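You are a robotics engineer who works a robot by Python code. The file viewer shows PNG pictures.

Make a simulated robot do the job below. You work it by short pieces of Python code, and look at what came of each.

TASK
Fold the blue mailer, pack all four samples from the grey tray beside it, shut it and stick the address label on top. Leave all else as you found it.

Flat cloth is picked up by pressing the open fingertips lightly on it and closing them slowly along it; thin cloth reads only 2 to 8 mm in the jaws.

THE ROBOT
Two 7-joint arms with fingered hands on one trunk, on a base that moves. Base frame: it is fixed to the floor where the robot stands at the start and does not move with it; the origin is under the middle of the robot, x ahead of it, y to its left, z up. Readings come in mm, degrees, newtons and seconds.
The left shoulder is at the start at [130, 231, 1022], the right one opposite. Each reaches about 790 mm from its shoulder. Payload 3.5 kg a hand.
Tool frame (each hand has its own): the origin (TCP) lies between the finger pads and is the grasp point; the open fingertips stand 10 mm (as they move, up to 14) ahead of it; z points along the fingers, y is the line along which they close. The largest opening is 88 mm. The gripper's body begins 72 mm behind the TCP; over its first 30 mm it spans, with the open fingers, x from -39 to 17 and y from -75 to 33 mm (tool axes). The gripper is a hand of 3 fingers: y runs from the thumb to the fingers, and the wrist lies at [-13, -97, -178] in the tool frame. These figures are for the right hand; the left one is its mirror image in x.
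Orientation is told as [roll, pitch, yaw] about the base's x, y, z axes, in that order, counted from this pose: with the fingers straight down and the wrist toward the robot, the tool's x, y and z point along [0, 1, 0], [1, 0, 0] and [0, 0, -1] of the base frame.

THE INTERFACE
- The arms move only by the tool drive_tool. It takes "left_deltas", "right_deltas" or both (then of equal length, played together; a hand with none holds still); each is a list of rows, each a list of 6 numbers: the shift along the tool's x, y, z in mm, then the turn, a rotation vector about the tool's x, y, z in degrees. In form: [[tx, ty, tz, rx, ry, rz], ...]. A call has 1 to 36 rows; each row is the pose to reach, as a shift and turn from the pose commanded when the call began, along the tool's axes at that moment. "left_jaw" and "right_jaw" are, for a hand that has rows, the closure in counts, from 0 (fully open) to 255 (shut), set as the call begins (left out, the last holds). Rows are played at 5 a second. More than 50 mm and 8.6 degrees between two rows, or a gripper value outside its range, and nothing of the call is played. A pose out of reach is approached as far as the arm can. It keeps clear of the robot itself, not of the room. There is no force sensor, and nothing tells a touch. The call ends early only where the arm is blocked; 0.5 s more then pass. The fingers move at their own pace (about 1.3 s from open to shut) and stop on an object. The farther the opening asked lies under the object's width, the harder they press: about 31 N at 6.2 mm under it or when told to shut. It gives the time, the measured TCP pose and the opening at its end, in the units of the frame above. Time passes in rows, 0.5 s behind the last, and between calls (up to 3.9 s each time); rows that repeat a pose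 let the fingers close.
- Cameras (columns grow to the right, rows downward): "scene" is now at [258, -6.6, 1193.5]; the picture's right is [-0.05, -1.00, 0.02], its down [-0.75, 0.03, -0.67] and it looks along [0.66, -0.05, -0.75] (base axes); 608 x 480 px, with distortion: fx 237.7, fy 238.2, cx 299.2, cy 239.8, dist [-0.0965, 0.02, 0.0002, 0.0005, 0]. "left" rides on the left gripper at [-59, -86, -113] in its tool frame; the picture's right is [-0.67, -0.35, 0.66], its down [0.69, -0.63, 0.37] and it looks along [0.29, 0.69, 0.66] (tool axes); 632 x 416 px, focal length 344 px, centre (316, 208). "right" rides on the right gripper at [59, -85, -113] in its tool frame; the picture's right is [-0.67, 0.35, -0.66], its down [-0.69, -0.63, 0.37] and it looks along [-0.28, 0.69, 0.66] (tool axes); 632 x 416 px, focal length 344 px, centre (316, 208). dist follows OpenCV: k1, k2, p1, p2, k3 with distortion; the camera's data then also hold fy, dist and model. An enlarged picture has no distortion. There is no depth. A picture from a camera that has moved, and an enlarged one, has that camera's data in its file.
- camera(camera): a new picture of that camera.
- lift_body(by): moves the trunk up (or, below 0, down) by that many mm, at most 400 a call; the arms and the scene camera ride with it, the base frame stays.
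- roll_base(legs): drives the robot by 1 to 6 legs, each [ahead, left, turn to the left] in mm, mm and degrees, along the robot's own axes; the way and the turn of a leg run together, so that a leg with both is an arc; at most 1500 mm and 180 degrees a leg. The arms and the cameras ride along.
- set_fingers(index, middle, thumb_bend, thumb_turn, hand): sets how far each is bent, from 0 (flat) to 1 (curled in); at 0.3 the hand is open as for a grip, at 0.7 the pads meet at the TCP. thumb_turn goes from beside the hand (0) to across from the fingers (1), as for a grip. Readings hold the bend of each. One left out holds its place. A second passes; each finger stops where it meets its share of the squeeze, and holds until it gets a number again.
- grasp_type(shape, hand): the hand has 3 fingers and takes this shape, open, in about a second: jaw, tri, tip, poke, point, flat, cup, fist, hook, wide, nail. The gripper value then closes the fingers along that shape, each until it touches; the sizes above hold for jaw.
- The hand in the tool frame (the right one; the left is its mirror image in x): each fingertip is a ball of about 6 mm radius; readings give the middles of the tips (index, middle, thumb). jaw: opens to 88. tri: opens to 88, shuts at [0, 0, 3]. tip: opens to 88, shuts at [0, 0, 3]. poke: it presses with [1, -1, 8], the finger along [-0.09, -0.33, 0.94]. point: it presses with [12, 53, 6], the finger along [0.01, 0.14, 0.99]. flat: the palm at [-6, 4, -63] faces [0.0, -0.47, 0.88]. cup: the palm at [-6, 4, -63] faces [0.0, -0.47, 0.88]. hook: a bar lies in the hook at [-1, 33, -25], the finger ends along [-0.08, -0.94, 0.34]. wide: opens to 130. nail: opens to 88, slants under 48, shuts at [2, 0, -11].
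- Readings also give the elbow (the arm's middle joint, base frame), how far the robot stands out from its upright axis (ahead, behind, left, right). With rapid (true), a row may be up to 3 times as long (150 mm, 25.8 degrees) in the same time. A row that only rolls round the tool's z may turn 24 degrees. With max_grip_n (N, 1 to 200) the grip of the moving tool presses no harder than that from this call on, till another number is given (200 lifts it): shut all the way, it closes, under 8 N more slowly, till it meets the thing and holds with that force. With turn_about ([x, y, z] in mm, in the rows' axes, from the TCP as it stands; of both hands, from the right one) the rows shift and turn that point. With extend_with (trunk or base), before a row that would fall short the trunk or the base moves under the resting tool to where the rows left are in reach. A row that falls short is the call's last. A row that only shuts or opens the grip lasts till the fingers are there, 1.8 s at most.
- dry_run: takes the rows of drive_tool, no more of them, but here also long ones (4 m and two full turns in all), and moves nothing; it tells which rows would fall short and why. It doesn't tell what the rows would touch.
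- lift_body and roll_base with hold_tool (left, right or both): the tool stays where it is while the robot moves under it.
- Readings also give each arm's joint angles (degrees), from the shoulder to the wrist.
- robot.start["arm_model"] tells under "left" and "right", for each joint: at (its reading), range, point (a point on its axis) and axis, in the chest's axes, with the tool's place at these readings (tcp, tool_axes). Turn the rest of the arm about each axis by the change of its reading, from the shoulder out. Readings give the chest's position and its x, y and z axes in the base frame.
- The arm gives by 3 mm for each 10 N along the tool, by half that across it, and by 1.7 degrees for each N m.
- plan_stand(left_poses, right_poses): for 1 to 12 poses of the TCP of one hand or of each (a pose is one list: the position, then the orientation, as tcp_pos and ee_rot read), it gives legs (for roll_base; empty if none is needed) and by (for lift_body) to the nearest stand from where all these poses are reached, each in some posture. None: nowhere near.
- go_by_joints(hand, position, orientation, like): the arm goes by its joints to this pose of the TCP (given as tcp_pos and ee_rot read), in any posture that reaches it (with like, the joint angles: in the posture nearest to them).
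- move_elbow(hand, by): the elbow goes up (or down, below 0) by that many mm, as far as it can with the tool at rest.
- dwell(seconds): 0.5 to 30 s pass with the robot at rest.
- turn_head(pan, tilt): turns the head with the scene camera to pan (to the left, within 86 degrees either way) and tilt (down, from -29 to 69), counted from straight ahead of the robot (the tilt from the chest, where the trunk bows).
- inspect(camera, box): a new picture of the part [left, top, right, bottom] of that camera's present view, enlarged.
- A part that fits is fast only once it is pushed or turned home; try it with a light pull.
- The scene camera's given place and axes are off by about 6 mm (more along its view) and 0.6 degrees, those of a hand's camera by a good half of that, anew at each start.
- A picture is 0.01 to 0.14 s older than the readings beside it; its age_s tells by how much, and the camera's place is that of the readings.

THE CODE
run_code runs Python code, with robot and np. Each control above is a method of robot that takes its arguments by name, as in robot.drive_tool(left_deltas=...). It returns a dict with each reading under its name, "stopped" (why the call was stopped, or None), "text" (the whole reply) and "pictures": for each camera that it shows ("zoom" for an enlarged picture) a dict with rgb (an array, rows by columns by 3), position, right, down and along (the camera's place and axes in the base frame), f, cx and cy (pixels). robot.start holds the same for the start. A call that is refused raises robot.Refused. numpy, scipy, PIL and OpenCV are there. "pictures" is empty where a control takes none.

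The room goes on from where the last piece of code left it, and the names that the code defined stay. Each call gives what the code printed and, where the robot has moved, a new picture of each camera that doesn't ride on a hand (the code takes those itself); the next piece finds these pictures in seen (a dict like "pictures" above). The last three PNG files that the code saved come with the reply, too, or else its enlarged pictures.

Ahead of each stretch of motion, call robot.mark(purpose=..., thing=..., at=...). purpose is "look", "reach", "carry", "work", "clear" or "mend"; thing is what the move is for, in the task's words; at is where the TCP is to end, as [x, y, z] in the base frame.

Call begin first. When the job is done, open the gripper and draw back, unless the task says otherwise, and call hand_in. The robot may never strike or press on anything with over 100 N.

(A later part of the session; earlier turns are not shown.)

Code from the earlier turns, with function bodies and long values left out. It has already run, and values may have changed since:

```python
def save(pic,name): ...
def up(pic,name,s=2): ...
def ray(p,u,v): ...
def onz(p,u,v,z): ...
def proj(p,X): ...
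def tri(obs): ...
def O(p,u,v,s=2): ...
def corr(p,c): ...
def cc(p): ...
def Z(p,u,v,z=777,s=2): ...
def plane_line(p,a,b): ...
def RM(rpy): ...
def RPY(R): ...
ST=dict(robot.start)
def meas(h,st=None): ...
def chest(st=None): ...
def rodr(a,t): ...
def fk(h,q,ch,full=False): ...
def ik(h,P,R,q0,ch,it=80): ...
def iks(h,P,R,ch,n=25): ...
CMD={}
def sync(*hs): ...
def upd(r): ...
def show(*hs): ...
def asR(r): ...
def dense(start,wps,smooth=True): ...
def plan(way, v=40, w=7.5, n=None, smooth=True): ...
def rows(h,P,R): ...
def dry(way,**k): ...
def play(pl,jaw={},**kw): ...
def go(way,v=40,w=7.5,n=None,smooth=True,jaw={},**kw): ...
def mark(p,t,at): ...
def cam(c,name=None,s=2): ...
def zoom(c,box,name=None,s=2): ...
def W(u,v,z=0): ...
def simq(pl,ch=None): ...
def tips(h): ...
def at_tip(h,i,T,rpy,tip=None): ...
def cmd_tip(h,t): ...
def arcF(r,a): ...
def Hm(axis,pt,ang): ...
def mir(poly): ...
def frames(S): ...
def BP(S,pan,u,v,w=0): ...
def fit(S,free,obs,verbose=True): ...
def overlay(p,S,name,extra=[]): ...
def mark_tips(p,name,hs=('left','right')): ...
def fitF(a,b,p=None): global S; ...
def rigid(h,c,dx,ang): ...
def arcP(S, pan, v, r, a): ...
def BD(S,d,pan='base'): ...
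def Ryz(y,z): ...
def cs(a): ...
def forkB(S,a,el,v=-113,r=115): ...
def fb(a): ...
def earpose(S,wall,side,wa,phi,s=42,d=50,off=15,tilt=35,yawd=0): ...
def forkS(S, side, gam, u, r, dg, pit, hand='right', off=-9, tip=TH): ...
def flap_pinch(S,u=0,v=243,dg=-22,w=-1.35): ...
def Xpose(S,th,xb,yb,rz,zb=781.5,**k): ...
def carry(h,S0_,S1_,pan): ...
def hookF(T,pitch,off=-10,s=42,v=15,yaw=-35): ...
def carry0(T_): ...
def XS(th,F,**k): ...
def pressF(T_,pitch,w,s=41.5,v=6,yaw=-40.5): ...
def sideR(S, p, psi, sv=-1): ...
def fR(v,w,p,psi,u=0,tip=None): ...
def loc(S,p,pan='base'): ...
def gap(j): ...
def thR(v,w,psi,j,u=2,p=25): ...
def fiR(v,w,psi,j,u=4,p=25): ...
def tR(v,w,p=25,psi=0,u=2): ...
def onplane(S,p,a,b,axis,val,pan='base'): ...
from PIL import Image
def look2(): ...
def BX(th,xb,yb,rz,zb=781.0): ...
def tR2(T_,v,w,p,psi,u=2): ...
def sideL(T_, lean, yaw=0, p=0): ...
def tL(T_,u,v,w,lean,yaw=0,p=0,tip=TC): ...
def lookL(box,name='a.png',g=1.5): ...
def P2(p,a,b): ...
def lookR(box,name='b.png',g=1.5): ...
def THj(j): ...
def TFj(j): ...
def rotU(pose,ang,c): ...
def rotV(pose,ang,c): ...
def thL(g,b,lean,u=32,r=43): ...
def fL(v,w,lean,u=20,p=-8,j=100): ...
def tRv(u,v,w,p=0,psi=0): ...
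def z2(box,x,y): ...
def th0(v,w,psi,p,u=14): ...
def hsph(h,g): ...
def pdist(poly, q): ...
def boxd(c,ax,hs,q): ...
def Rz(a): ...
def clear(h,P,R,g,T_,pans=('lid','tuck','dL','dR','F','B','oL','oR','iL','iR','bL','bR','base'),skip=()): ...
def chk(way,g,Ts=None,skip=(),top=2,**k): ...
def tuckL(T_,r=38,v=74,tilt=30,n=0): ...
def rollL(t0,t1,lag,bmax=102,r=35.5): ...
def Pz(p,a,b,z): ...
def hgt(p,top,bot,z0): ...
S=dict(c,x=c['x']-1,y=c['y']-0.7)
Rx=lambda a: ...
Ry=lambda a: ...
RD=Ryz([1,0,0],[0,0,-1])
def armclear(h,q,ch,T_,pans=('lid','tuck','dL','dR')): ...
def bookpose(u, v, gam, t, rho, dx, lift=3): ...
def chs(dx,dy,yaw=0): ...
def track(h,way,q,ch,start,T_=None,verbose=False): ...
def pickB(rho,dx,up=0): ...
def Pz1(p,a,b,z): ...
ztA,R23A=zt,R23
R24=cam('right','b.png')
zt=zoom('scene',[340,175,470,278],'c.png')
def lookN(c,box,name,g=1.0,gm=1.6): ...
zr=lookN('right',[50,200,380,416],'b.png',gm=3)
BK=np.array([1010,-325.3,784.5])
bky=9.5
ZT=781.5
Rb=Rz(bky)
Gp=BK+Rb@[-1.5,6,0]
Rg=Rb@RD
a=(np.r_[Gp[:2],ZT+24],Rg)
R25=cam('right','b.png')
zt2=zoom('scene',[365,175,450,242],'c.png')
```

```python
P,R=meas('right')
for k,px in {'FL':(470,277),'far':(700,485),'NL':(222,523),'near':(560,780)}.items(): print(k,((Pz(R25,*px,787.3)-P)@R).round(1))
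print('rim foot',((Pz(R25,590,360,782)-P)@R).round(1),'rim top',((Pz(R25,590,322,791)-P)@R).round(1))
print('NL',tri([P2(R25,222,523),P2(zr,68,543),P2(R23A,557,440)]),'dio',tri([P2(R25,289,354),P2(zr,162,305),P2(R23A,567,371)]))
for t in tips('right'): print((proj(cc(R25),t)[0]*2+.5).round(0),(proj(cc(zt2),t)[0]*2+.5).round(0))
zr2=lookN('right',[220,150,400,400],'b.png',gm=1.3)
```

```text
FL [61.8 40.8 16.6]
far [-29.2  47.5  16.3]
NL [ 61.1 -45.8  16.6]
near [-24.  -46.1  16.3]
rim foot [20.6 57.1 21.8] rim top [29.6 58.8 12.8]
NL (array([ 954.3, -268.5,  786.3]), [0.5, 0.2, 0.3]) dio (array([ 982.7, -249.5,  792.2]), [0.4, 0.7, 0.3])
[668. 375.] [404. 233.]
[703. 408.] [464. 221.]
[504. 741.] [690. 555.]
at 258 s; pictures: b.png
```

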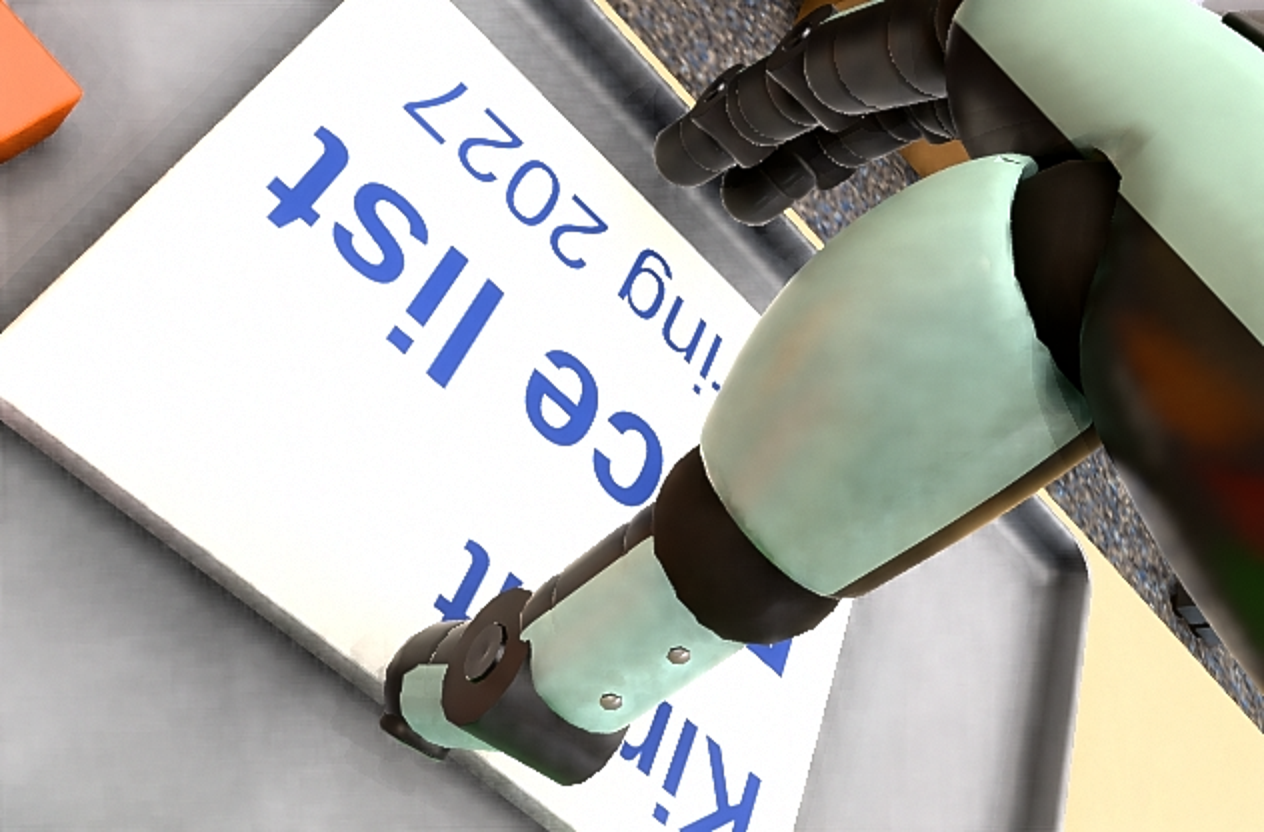

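```python
P,R=meas('right');errR=P-CMD['right'][0]
tgt=P+R@[0,-3,0];tgt[2]=786.4
go({'right':[(np.r_[(tgt-errR)[:2],797-errR[2]],Rg),(tgt-errR,Rg)]},v=6,jaw={'right':46})
show('right');print([t.round(1) for t in tips('right')])
zr2=lookN('right',[220,150,400,400],'a.png',gm=1.3)
go({'right':[(tgt-errR+R@[0,1.5,0],Rg)]},n=2,jaw={'right':255},max_grip_n=12)
show('right');print([t.round(1) for t in tips('right')])
zr3=lookN('right',[220,150,400,400],'b.png',gm=1.3);zt2=zoom('scene',[365,175,450,242],'c.png')
```

```text
right [1005.7 -320.8  787.8] [ 0.3 -0.1  9.4] err [ 1.1 -0.7 -0.4] [ 0.3 -0.  -0.1] w 105.5 tips [[4.8, 57.6, -2.2], [-9.4, 60.2, -1.5], [-0.6, -59.7, -2.9]] q [124.6, 55.6, -142.9, 65.6, -39.0, 22.0, 168.8]
[array([1061.7, -306.7,  790.1]), array([1066.6, -320.2,  789.4]), array([ 946.9, -331.2,  790.6])]
right [1006.4 -321.   791.4] [ 0.1 -0.5  9.3] err [ 0.3 -1.1  3.2] [ 0.2 -0.5 -0.2] w 91.4 tips [[4.9, 50.1, 2.3], [-9.2, 54.8, 1.7], [-0.1, -51.5, -0.7]] q [124.4, 55.6, -142.6, 65.1, -38.9, 21.8, 168.7]
[array([1055.1, -308.1,  789.5]), array([1062. , -321.2,  790.2]), array([ 955.6, -329.4,  791.7])]
at 260 s; pictures: scene, a.png, b.png, c.png
```

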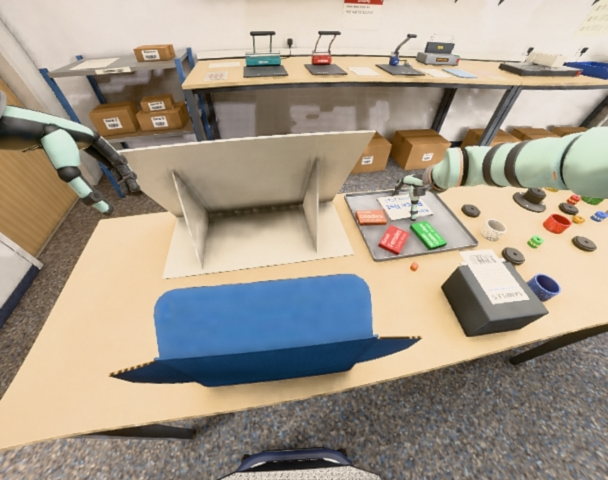

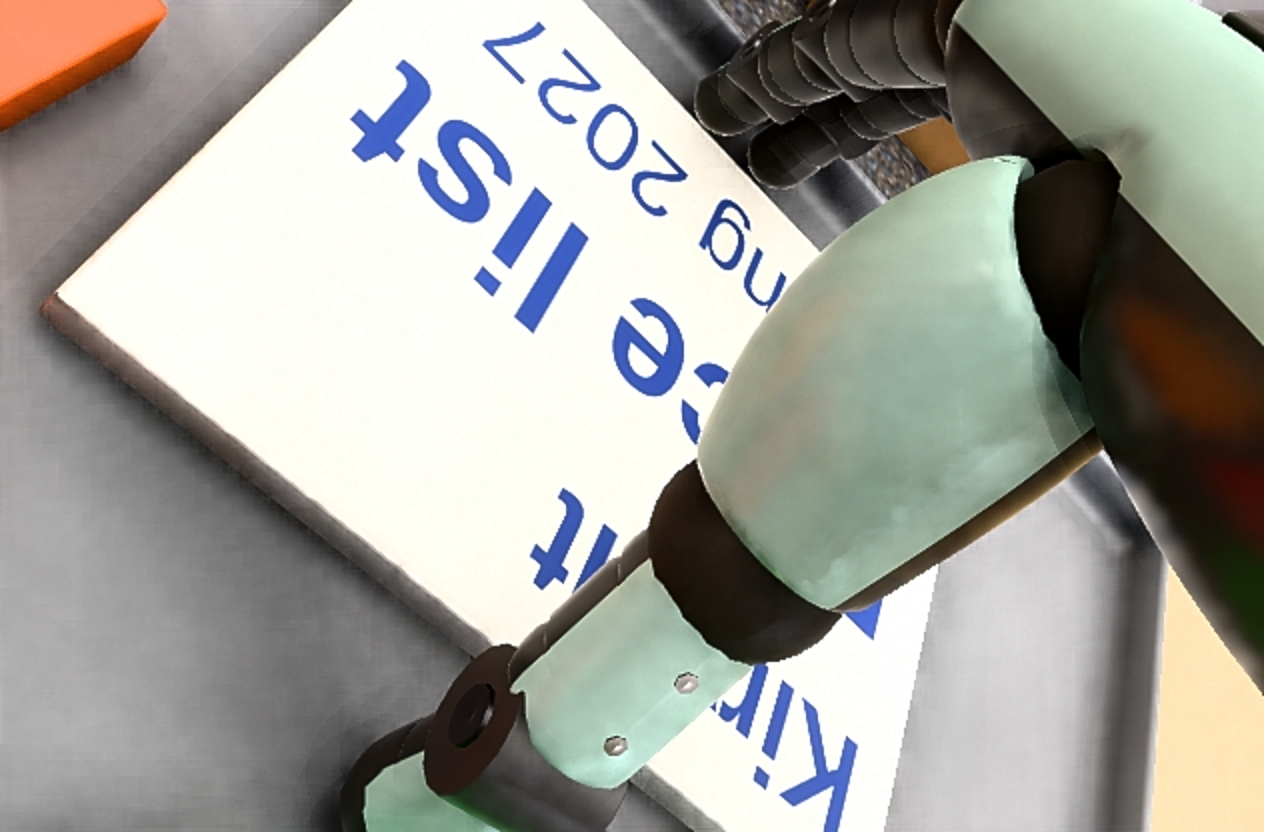

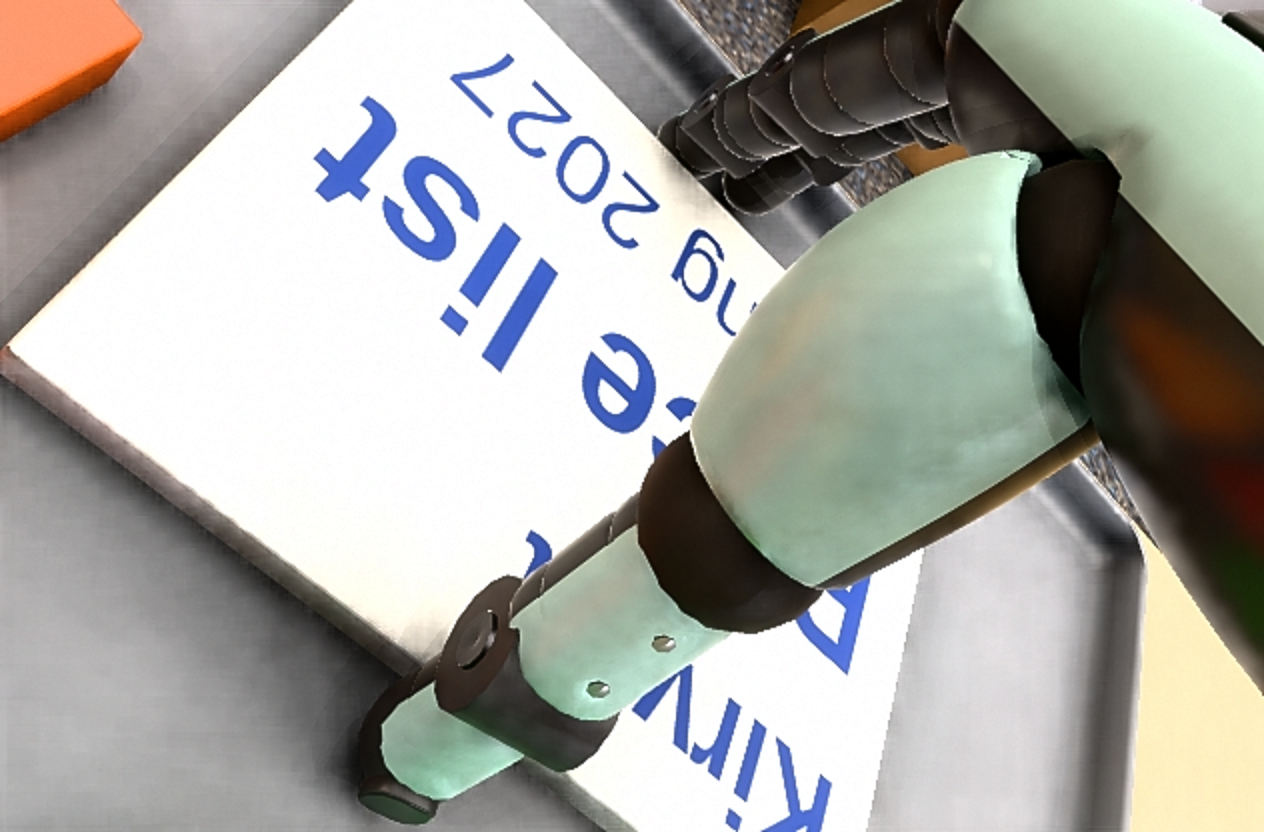

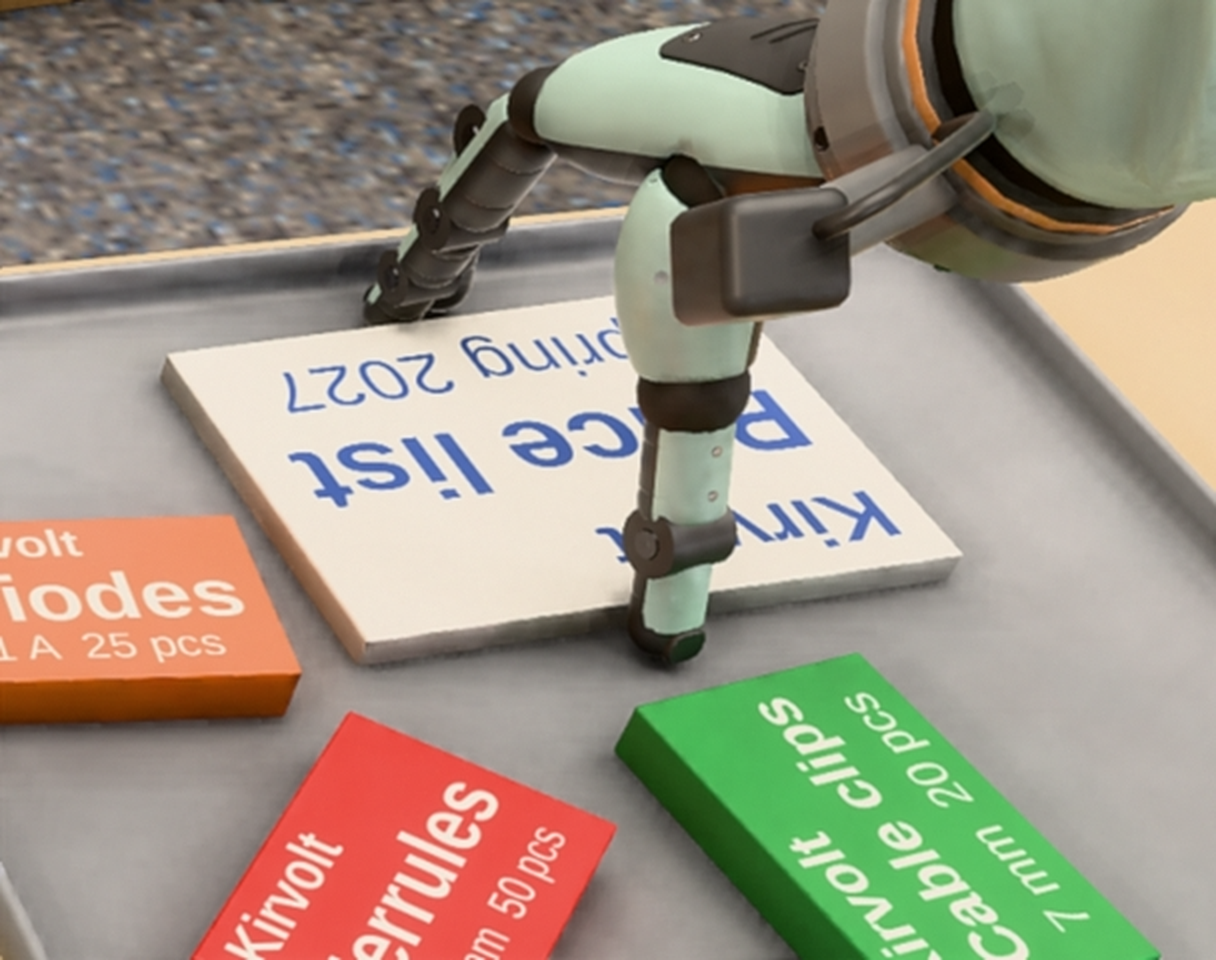

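```python
P,R=CMD['right']
mark('carry','price list',BP(S,'base',3,-20,25))
go({'right':[(P+[0,0,12],R),(P+[-6,0,60],Rb@Rx(3)@RD)]},v=[5,16])
show('right');print([t.round(1) for t in tips('right')])
R26=cam('right','b.png');zt2=zoom('scene',[355,150,470,242],'c.png')
```

```text
right [ 999.6 -320.   850.3] [2.9 0.  9.3] err [-0.5 -0.1  2.1] [-0.1 -0.  -0.2] w 80.5 tips [[5.8, 51.2, 1.7], [-8.5, 31.8, 3.0], [0.0, -53.1, -0.6]] q [131.8, 59.7, -143.0, 67.6, -39.4, 29.5, 165.8]
[array([1049.2, -305.9,  848.9]), array([1032.3, -323.1,  846.9]), array([ 947.2, -328.6,  850.9])]
at 263 s; pictures: scene, b.png, c.png
```

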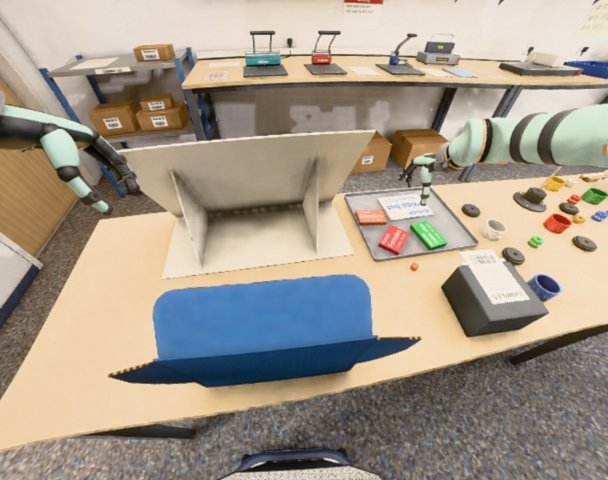

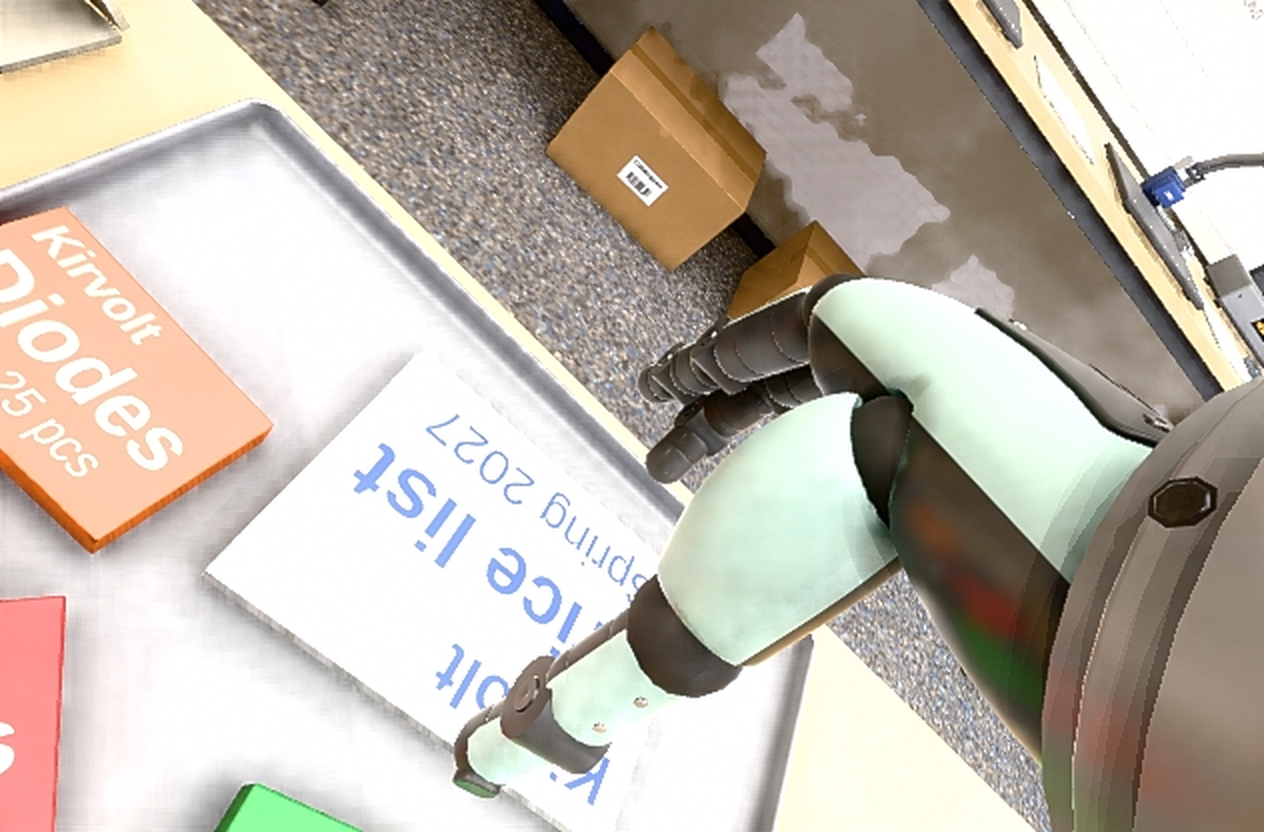

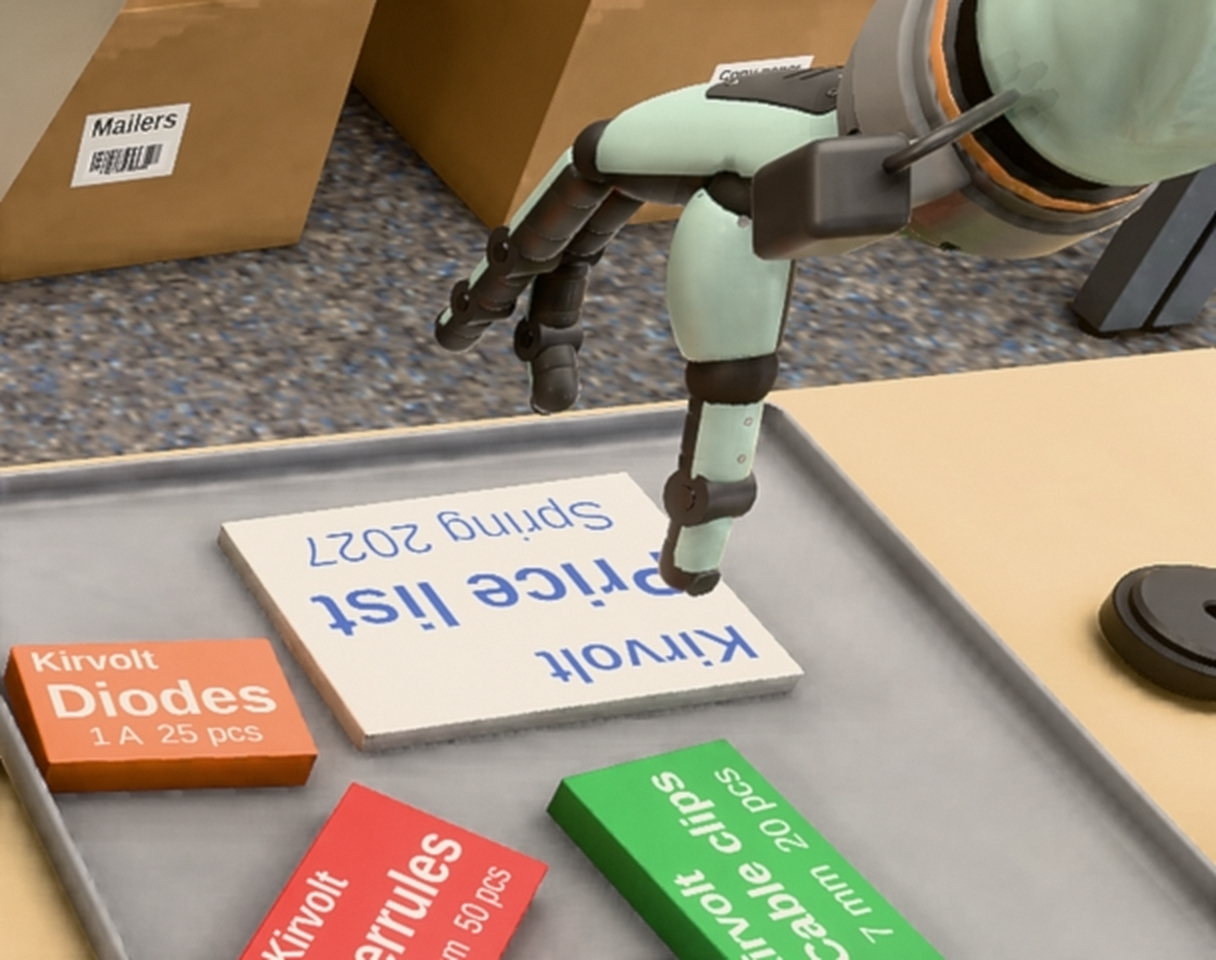

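```python
zr=lookN('right',[80,150,400,416],'b.png',gm=3)
show('right')
```

```text
right [ 999.6 -320.   850.3] [2.9 0.  9.3] err [-0.5 -0.1  2.1] [-0.1 -0.  -0.2] w 80.5 tips [[5.8, 51.2, 1.7], [-8.5, 31.8, 3.0], [0.0, -53.1, -0.6]] q [131.8, 59.7, -143.0, 67.6, -39.4, 29.5, 165.8]
at 265 s; pictures: b.png
```

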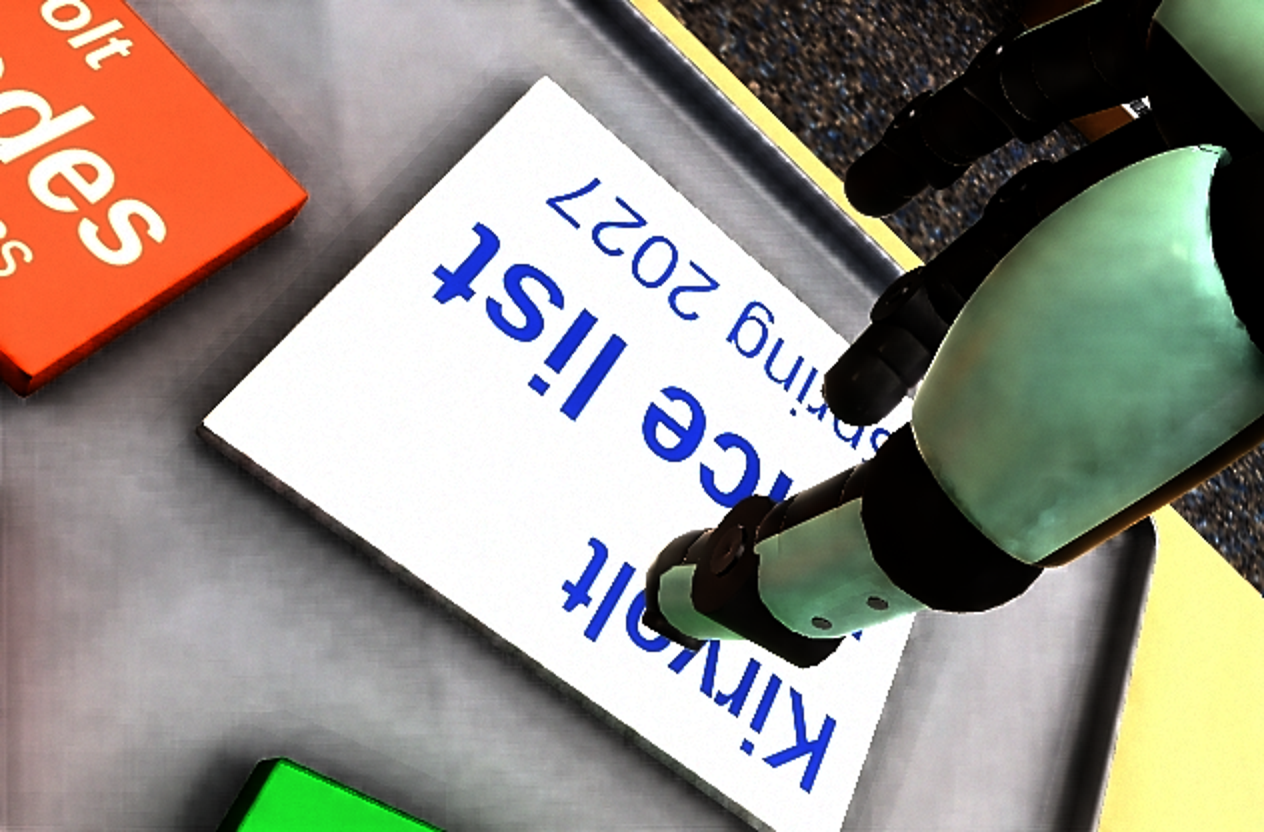

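```python
Q={k:Pz(zr,*px,786.8) for k,px in {'FL':(547,76),'NL':(203,424),'far':(830,332),'near':(740,805),'r1':(908,640),'r2':(845,820)}.items()}
print({k:v.round(1) for k,v in Q.items()})
dn=Q['near']-Q['NL'];df=Q['far']-Q['FL'];bky=np.degrees(np.arctan2((dn+df)[0],-(dn+df)[1]));Rb=Rz(bky)
lo={k:(v-Q['NL'])@Rb for k,v in Q.items()};print(bky,{k:v.round(1) for k,v in lo.items()})
wid=(lo['FL'][0]+lo['far'][0])/2-(lo['near'][0])/2;BK=Q['NL']+Rb@[wid/2,-64.5,0];print(wid,BK)
Gp=BK+Rb@[-1,3,0];Rg=Rb@Rx(1)@Ry(-1.3)@RD
print((Rg@[0,-52,0]).round(1))
errR=np.array([1.3,-0.9,-1.0])
mark('mend','price list',np.r_[Gp[:2],792])
go({'right':[(np.r_[Gp[:2],812]-errR,Rg),(np.r_[Gp[:2],791.8]-errR,Rg)]},v=[9,7],jaw={'right':46})
show('right');print([t.round(1) for t in tips('right')])
zr2=lookN('right',[220,150,400,416],'a.png',gm=1.3);zt2=zoom('scene',[365,175,450,242],'c.png')
```

```text
{'FL': array([1037.9, -253.5,  786.8]), 'NL': array([ 948.2, -268.2,  786.8]), 'far': array([1050.3, -335. ,  786.8]), 'near': array([ 965.5, -374.8,  786.8]), 'r1': array([1012.1, -388.9,  786.8]), 'r2': array([ 977. , -394.6,  786.8])}
8.965315574030306 {'FL': array([90.9,  0.5,  0. ]), 'NL': array([0., 0., 0.]), 'far': array([ 90.4, -81.9,   0. ]), 'near': array([   0.5, -108. ,    0. ]), 'r1': array([  44.3, -129.2,    0. ]), 'r2': array([   8.8, -129.4,    0. ])}
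90.42250410249585 [1002.9 -324.8  786.8]
[-51.4  -8.1  -1.2]
right [1000.3 -321.3  792.5] [ 1.  -1.1  9.1] err [ 0.2 -0.2 -0.3] [-0.   0.2  0.2] w 106.6 tips [[5.5, 59.1, -3.3], [-9.4, 58.0, -1.9], [0.8, -59.1, -4.4]] q [126.3, 57.0, -144.1, 68.6, -38.0, 19.5, 169.7]
[array([1057.7, -306.6,  797. ]), array([1059. , -321.4,  795.3]), array([ 941.8, -329.9,  795.8])]
at 266 s; pictures: scene, a.png, c.png
```

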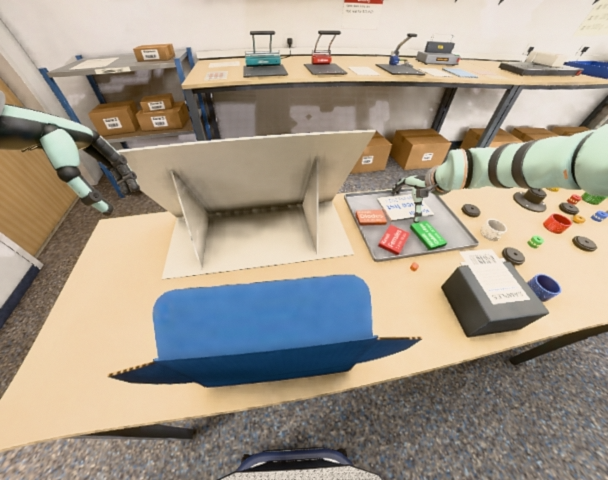

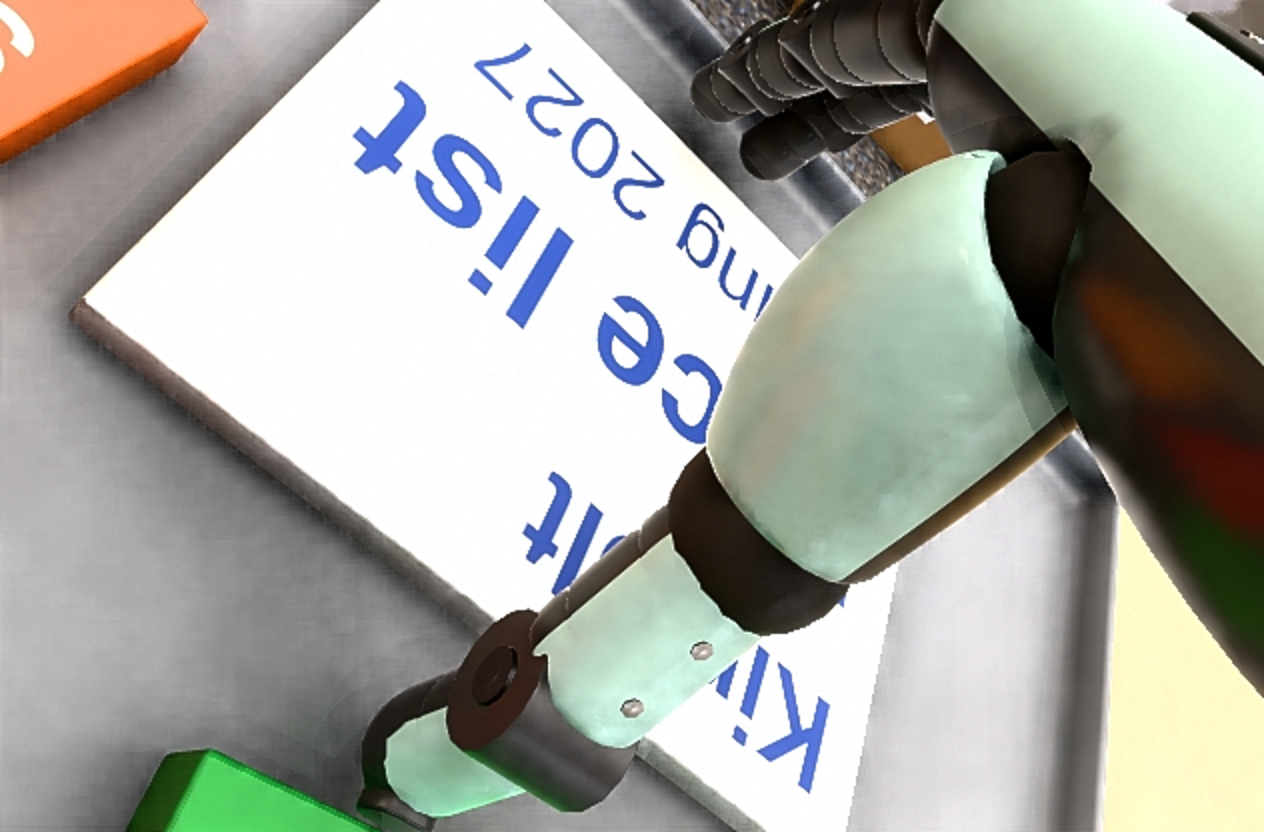

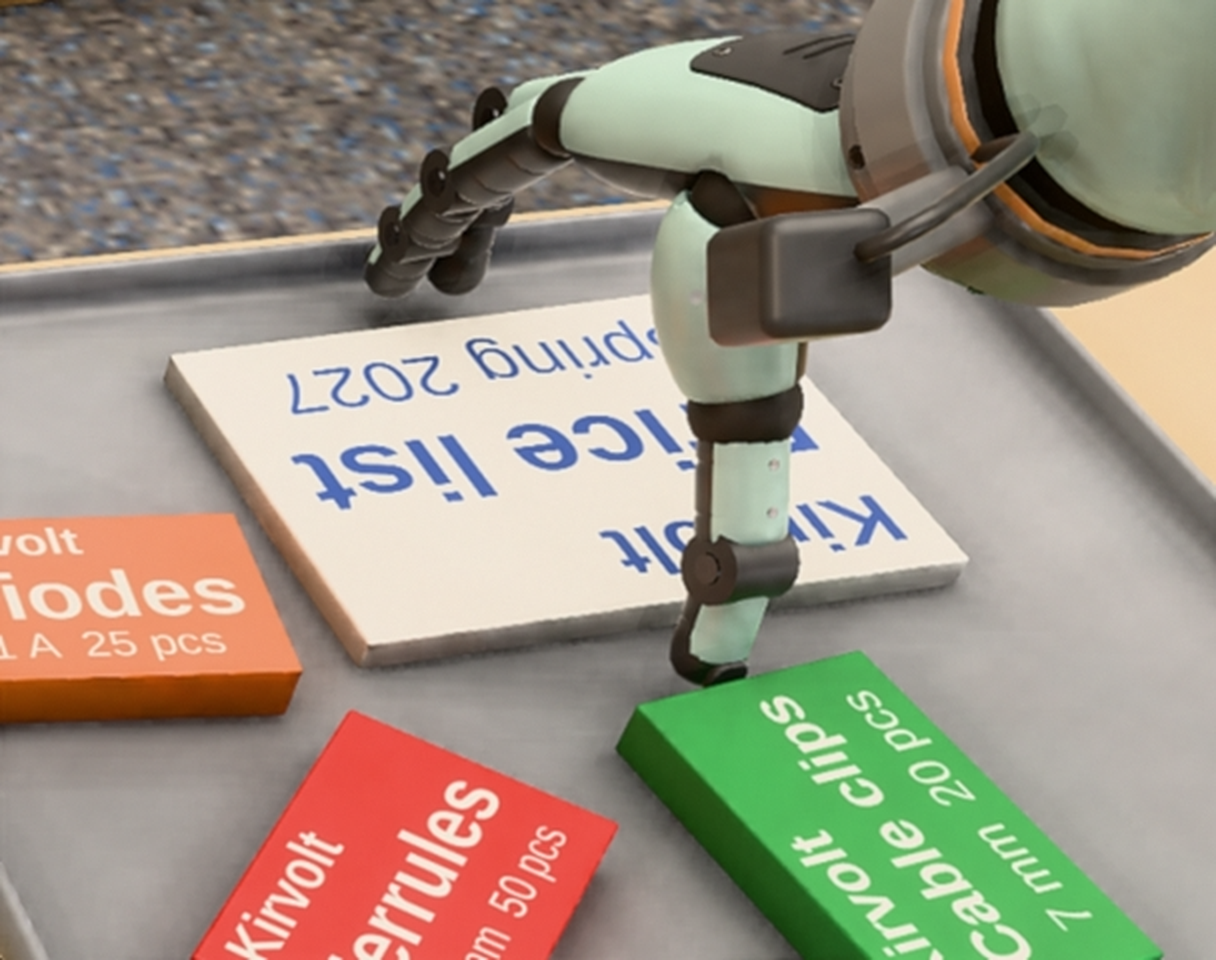

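```python
P,R=CMD['right']
go({'right':[(P+Rb@[1.5,0,-1.0],R)]},n=5,jaw={'right':255},max_grip_n=25)
show('right');print([t.round(1) for t in tips('right')],ST['right_bend'])
zr2=lookN('right',[220,150,400,416],'a.png',gm=1.3);zt2=zoom('scene',[385,185,440,228],'c.png')
```

```text
right [1000.  -320.1  793.4] [ 1.  -0.9  9.1] err [-1.6  0.8  1.6] [-0.1  0.4  0.2] w 85.1 tips [[4.7, 46.4, 3.0], [-8.7, 46.7, 2.7], [-0.3, -50.0, 1.2]] q [125.8, 57.0, -143.6, 67.9, -37.9, 20.2, 169.1]
[array([1045.1, -308.1,  791.2]), array([1047.5, -321.3,  791.3]), array([ 950.7, -328.3,  791.4])] [0.33, 0.33, 0.3, 0.97]
at 268 s; pictures: scene, a.png, c.png
```

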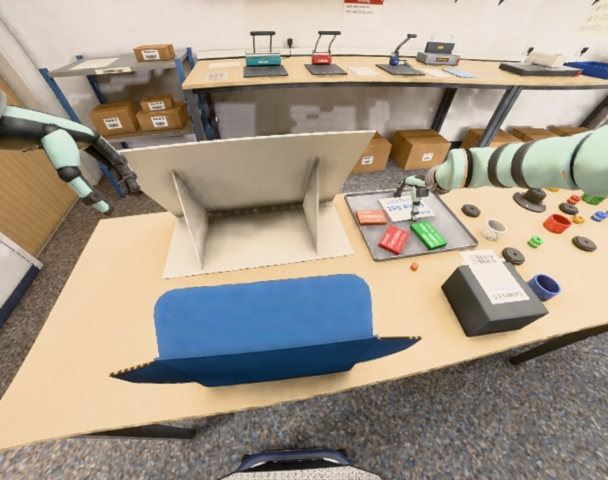

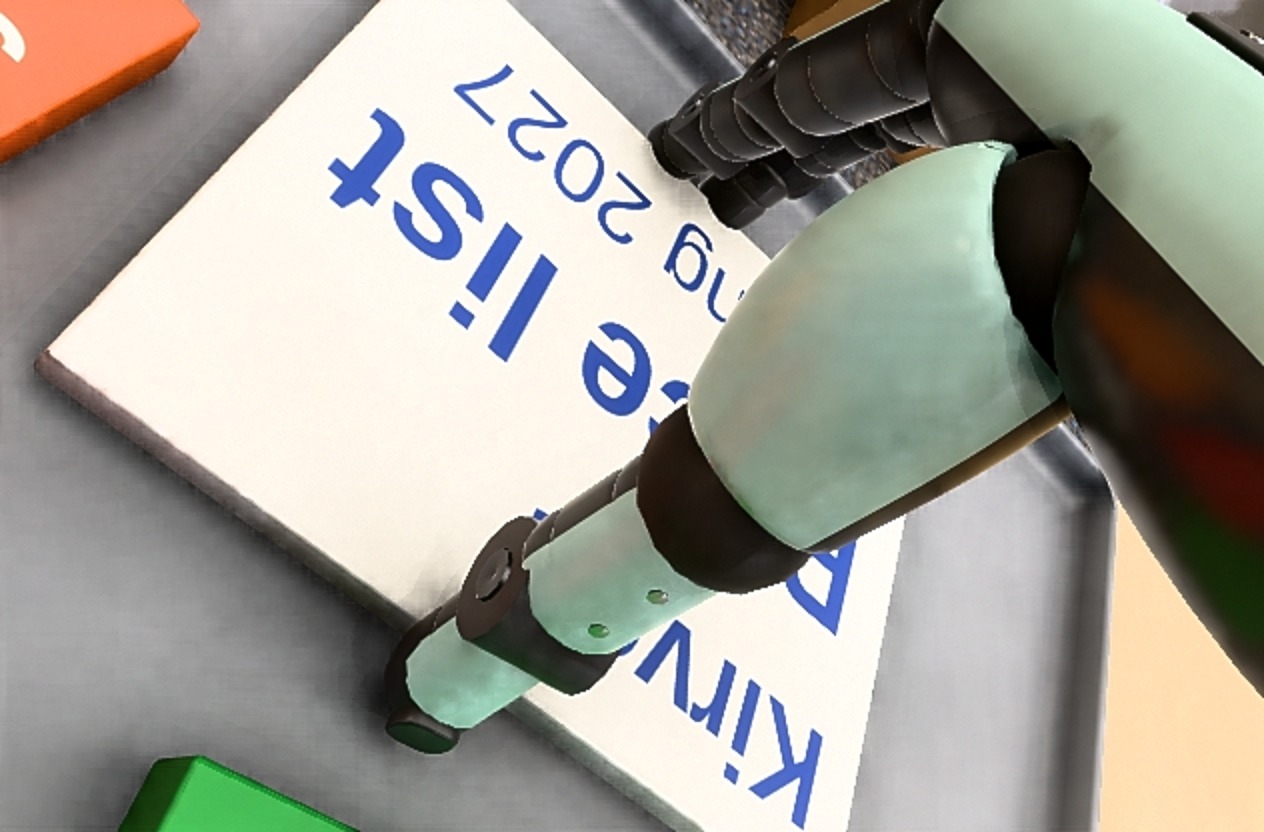

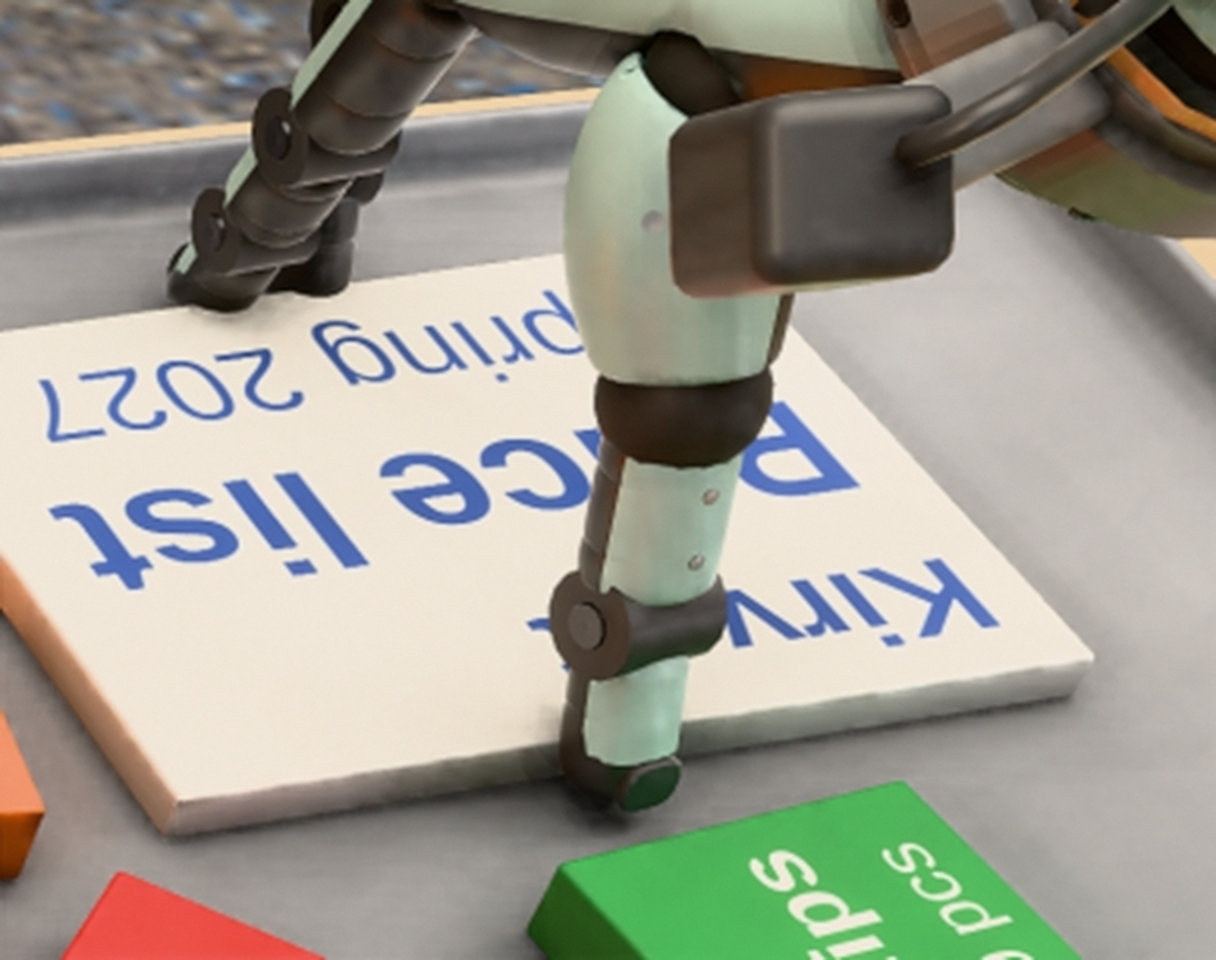

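```python
P,R=CMD['right']
mark('carry','price list',BP(S,'base',3,-20,25))
go({'right':[(P+[0,0,8],R),(P+[0,0,26],R)]},v=[4,9])
show('right');print([t.round(1) for t in tips('right')],ST['right_bend'])
zr2=lookN('right',[220,150,400,416],'a.png',gm=1.3);zt2=zoom('scene',[375,170,455,233],'c.png')
```

```text
right [1000.9 -321.5  818. ] [ 1.  -1.4  9. ] err [-0.7 -0.6  0.2] [ 0.  -0.1  0.1] w 10.5 tips [[4.4, 9.7, 3.5], [-10.6, 14.8, 3.6], [-0.2, -7.0, 2.5]] q [129.1, 57.9, -144.7, 68.5, -38.3, 22.4, 168.7]
[array([1009.9, -315.6,  814.8]), array([1017.3, -329.6,  814.6]), array([ 994.1, -322.7,  815.3])] [0.67, 0.62, 0.67, 1.0]
at 270 s; pictures: scene, a.png, c.png
```

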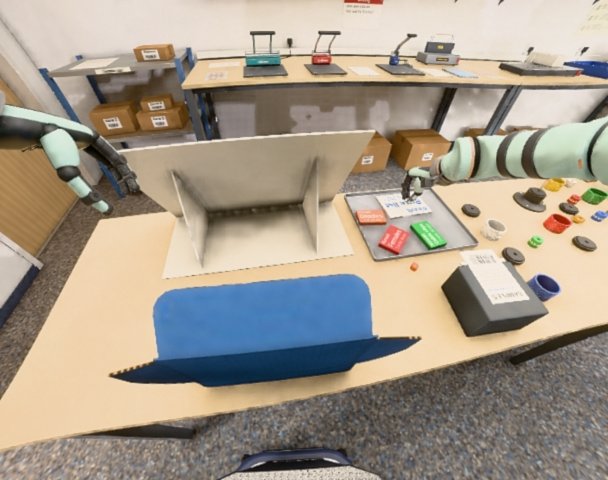

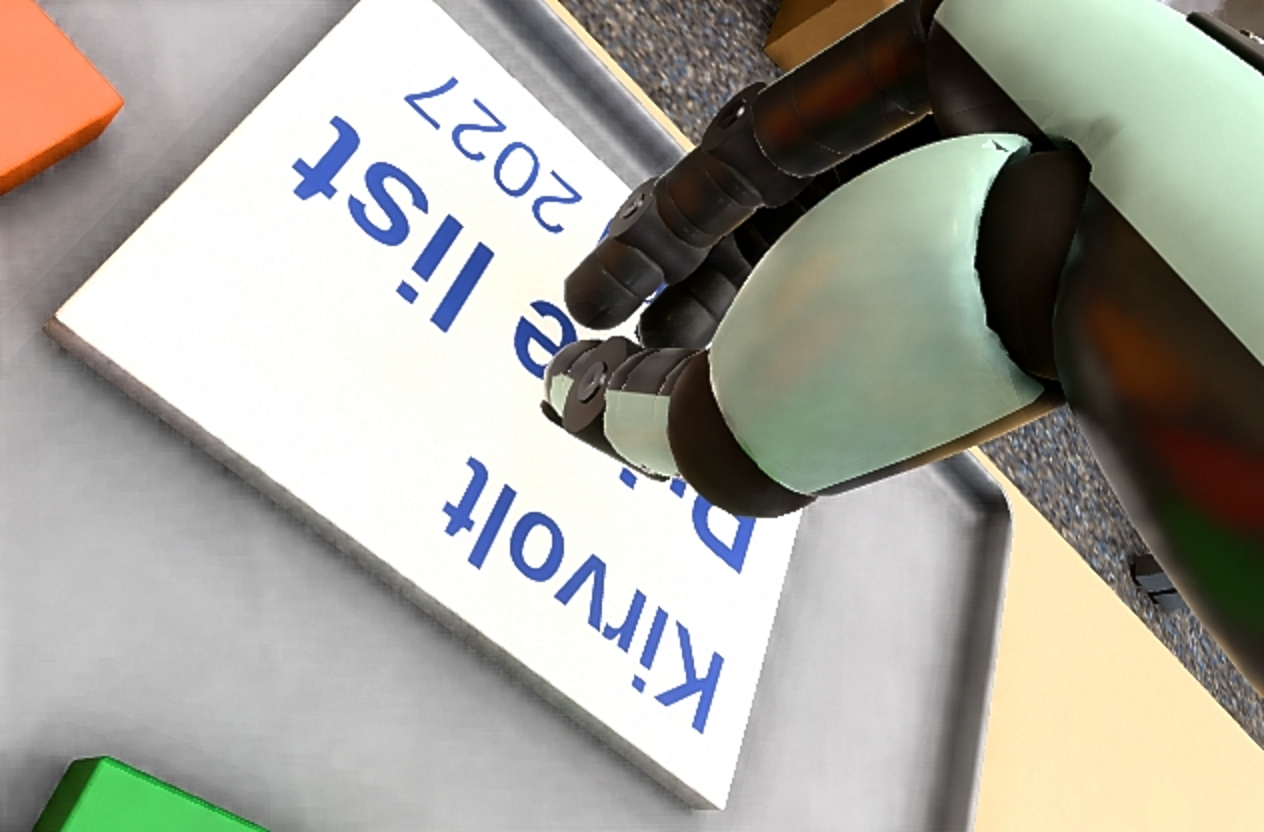

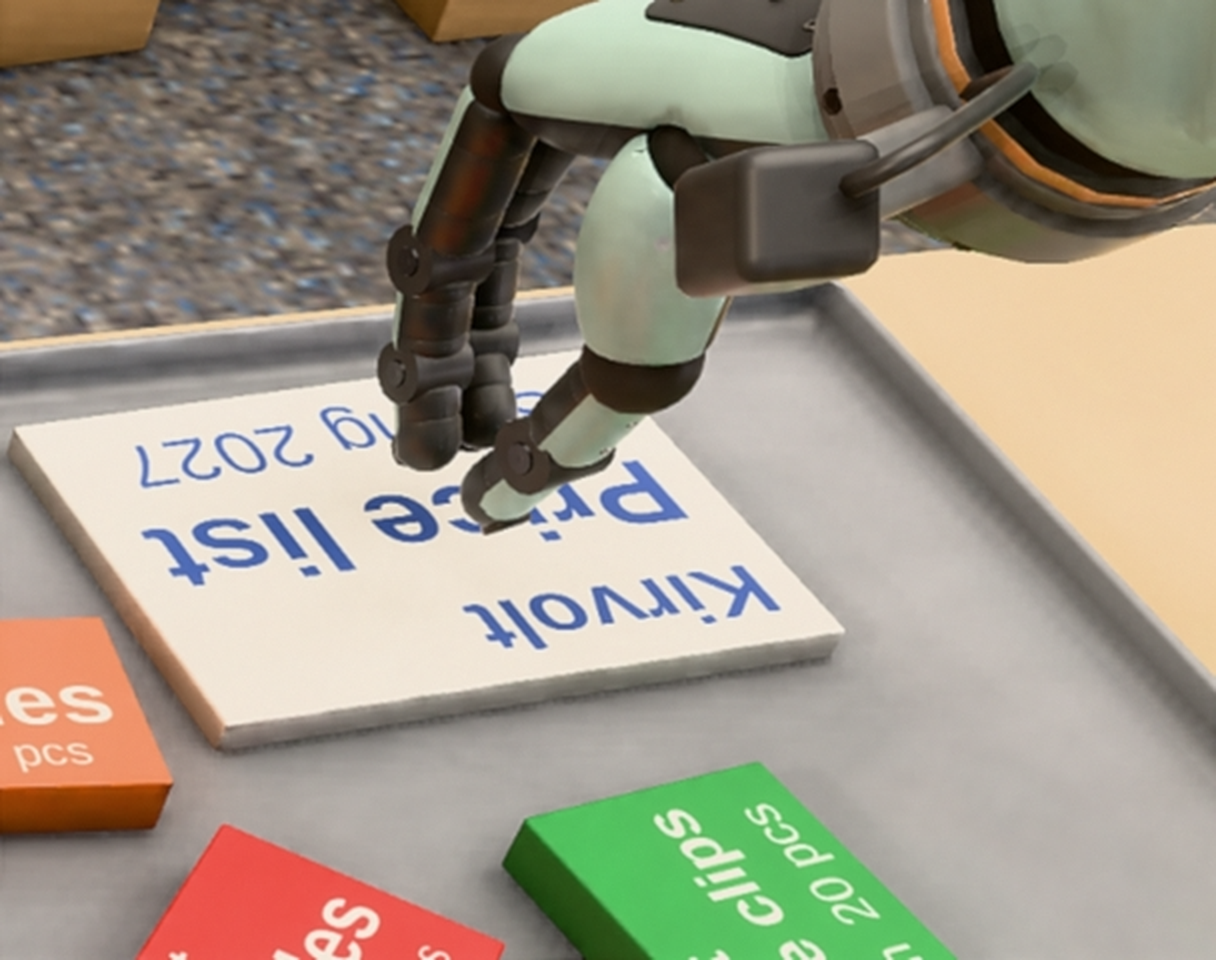

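```python
Q={k:Pz(zr2,*px,786.8) for k,px in {'NL':(56,318),'NR':(723,808),'f1':(440,3),'f2':(630,190)}.items()}
dn=Q['NR']-Q['NL'];bky=np.degrees(np.arctan2(dn[0],-dn[1]));Rb=Rz(bky)
print(bky,{k:((v-Q['NL'])@Rb).round(1) for k,v in Q.items()})
BK=Q['NL']+Rb@[45.2,-64.5,0];print(BK)
Gp=BK+Rb@[0,1,0];Rg=Rb@Rx(1.5)@Ry(-1.0)@RD
errR=meas('right')[0]-CMD['right'][0];errR=np.array([-0.2,-0.5,0.3])
mark('mend','price list',np.r_[Gp[:2],790])
go({'right':[(np.r_[Gp[:2],815]-errR,Rg),(np.r_[Gp[:2],807]-errR,Rg),(np.r_[Gp[:2],794]-errR,Rg)]},v=[2,4,7],jaw={'right':46},max_grip_n=200)
show('right');print([t.round(1) for t in tips('right')])
go({'right':[(np.r_[Gp[:2],790.5]-errR,Rg)]},n=2,jaw={'right':57})
show('right');print([t.round(1) for t in tips('right')],ST['right_bend'])
zr2=lookN('right',[220,150,400,416],'a.png',gm=1.3);zt2=zoom('scene',[385,185,440,228],'c.png')
```

```text
10.50944387705525 {'NL': array([0., 0., 0.]), 'NR': array([  -0. , -128.9,    0. ]), 'f1': array([ 91.9, -10.5,   0. ]), 'f2': array([ 90.7, -63.6,   0. ])}
[1015.1 -323.6  786.8]
right [1014.8 -321.4  795.1] [ 1.5 -1.3 10.6] err [-0.3  0.7  1.4] [ 0.1 -0.3  0.1] w 103.4 tips [[5.1, 56.9, -1.3], [-9.4, 58.6, -2.6], [-0.1, -60.2, -3.8]] q [121.8, 56.6, -138.1, 61.4, -36.7, 24.9, 162.0]
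[array([1069.8, -306. ,  797.8]), array([1074.1, -319.9,  798.8]), array([ 955.6, -332.7,  797.5])]
right [1014.2 -321.8  798.3] [ 1.6 -2.2 10.5] err [-0.9  0.3  8.1] [ 0.3 -1.2  0. ] w 82.9 tips [[4.6, 39.9, 3.0], [-8.7, 47.9, 1.0], [1.0, -33.8, 4.9]] q [121.5, 56.7, -137.8, 61.5, -36.5, 24.1, 162.2]
[array([1052.7, -309.9,  797. ]), array([1062.9, -321.6,  798.9]), array([ 981. , -326.8,  792.1])] [0.39, 0.32, 0.35, 0.99]
at 274 s; pictures: scene, a.png, c.png
```

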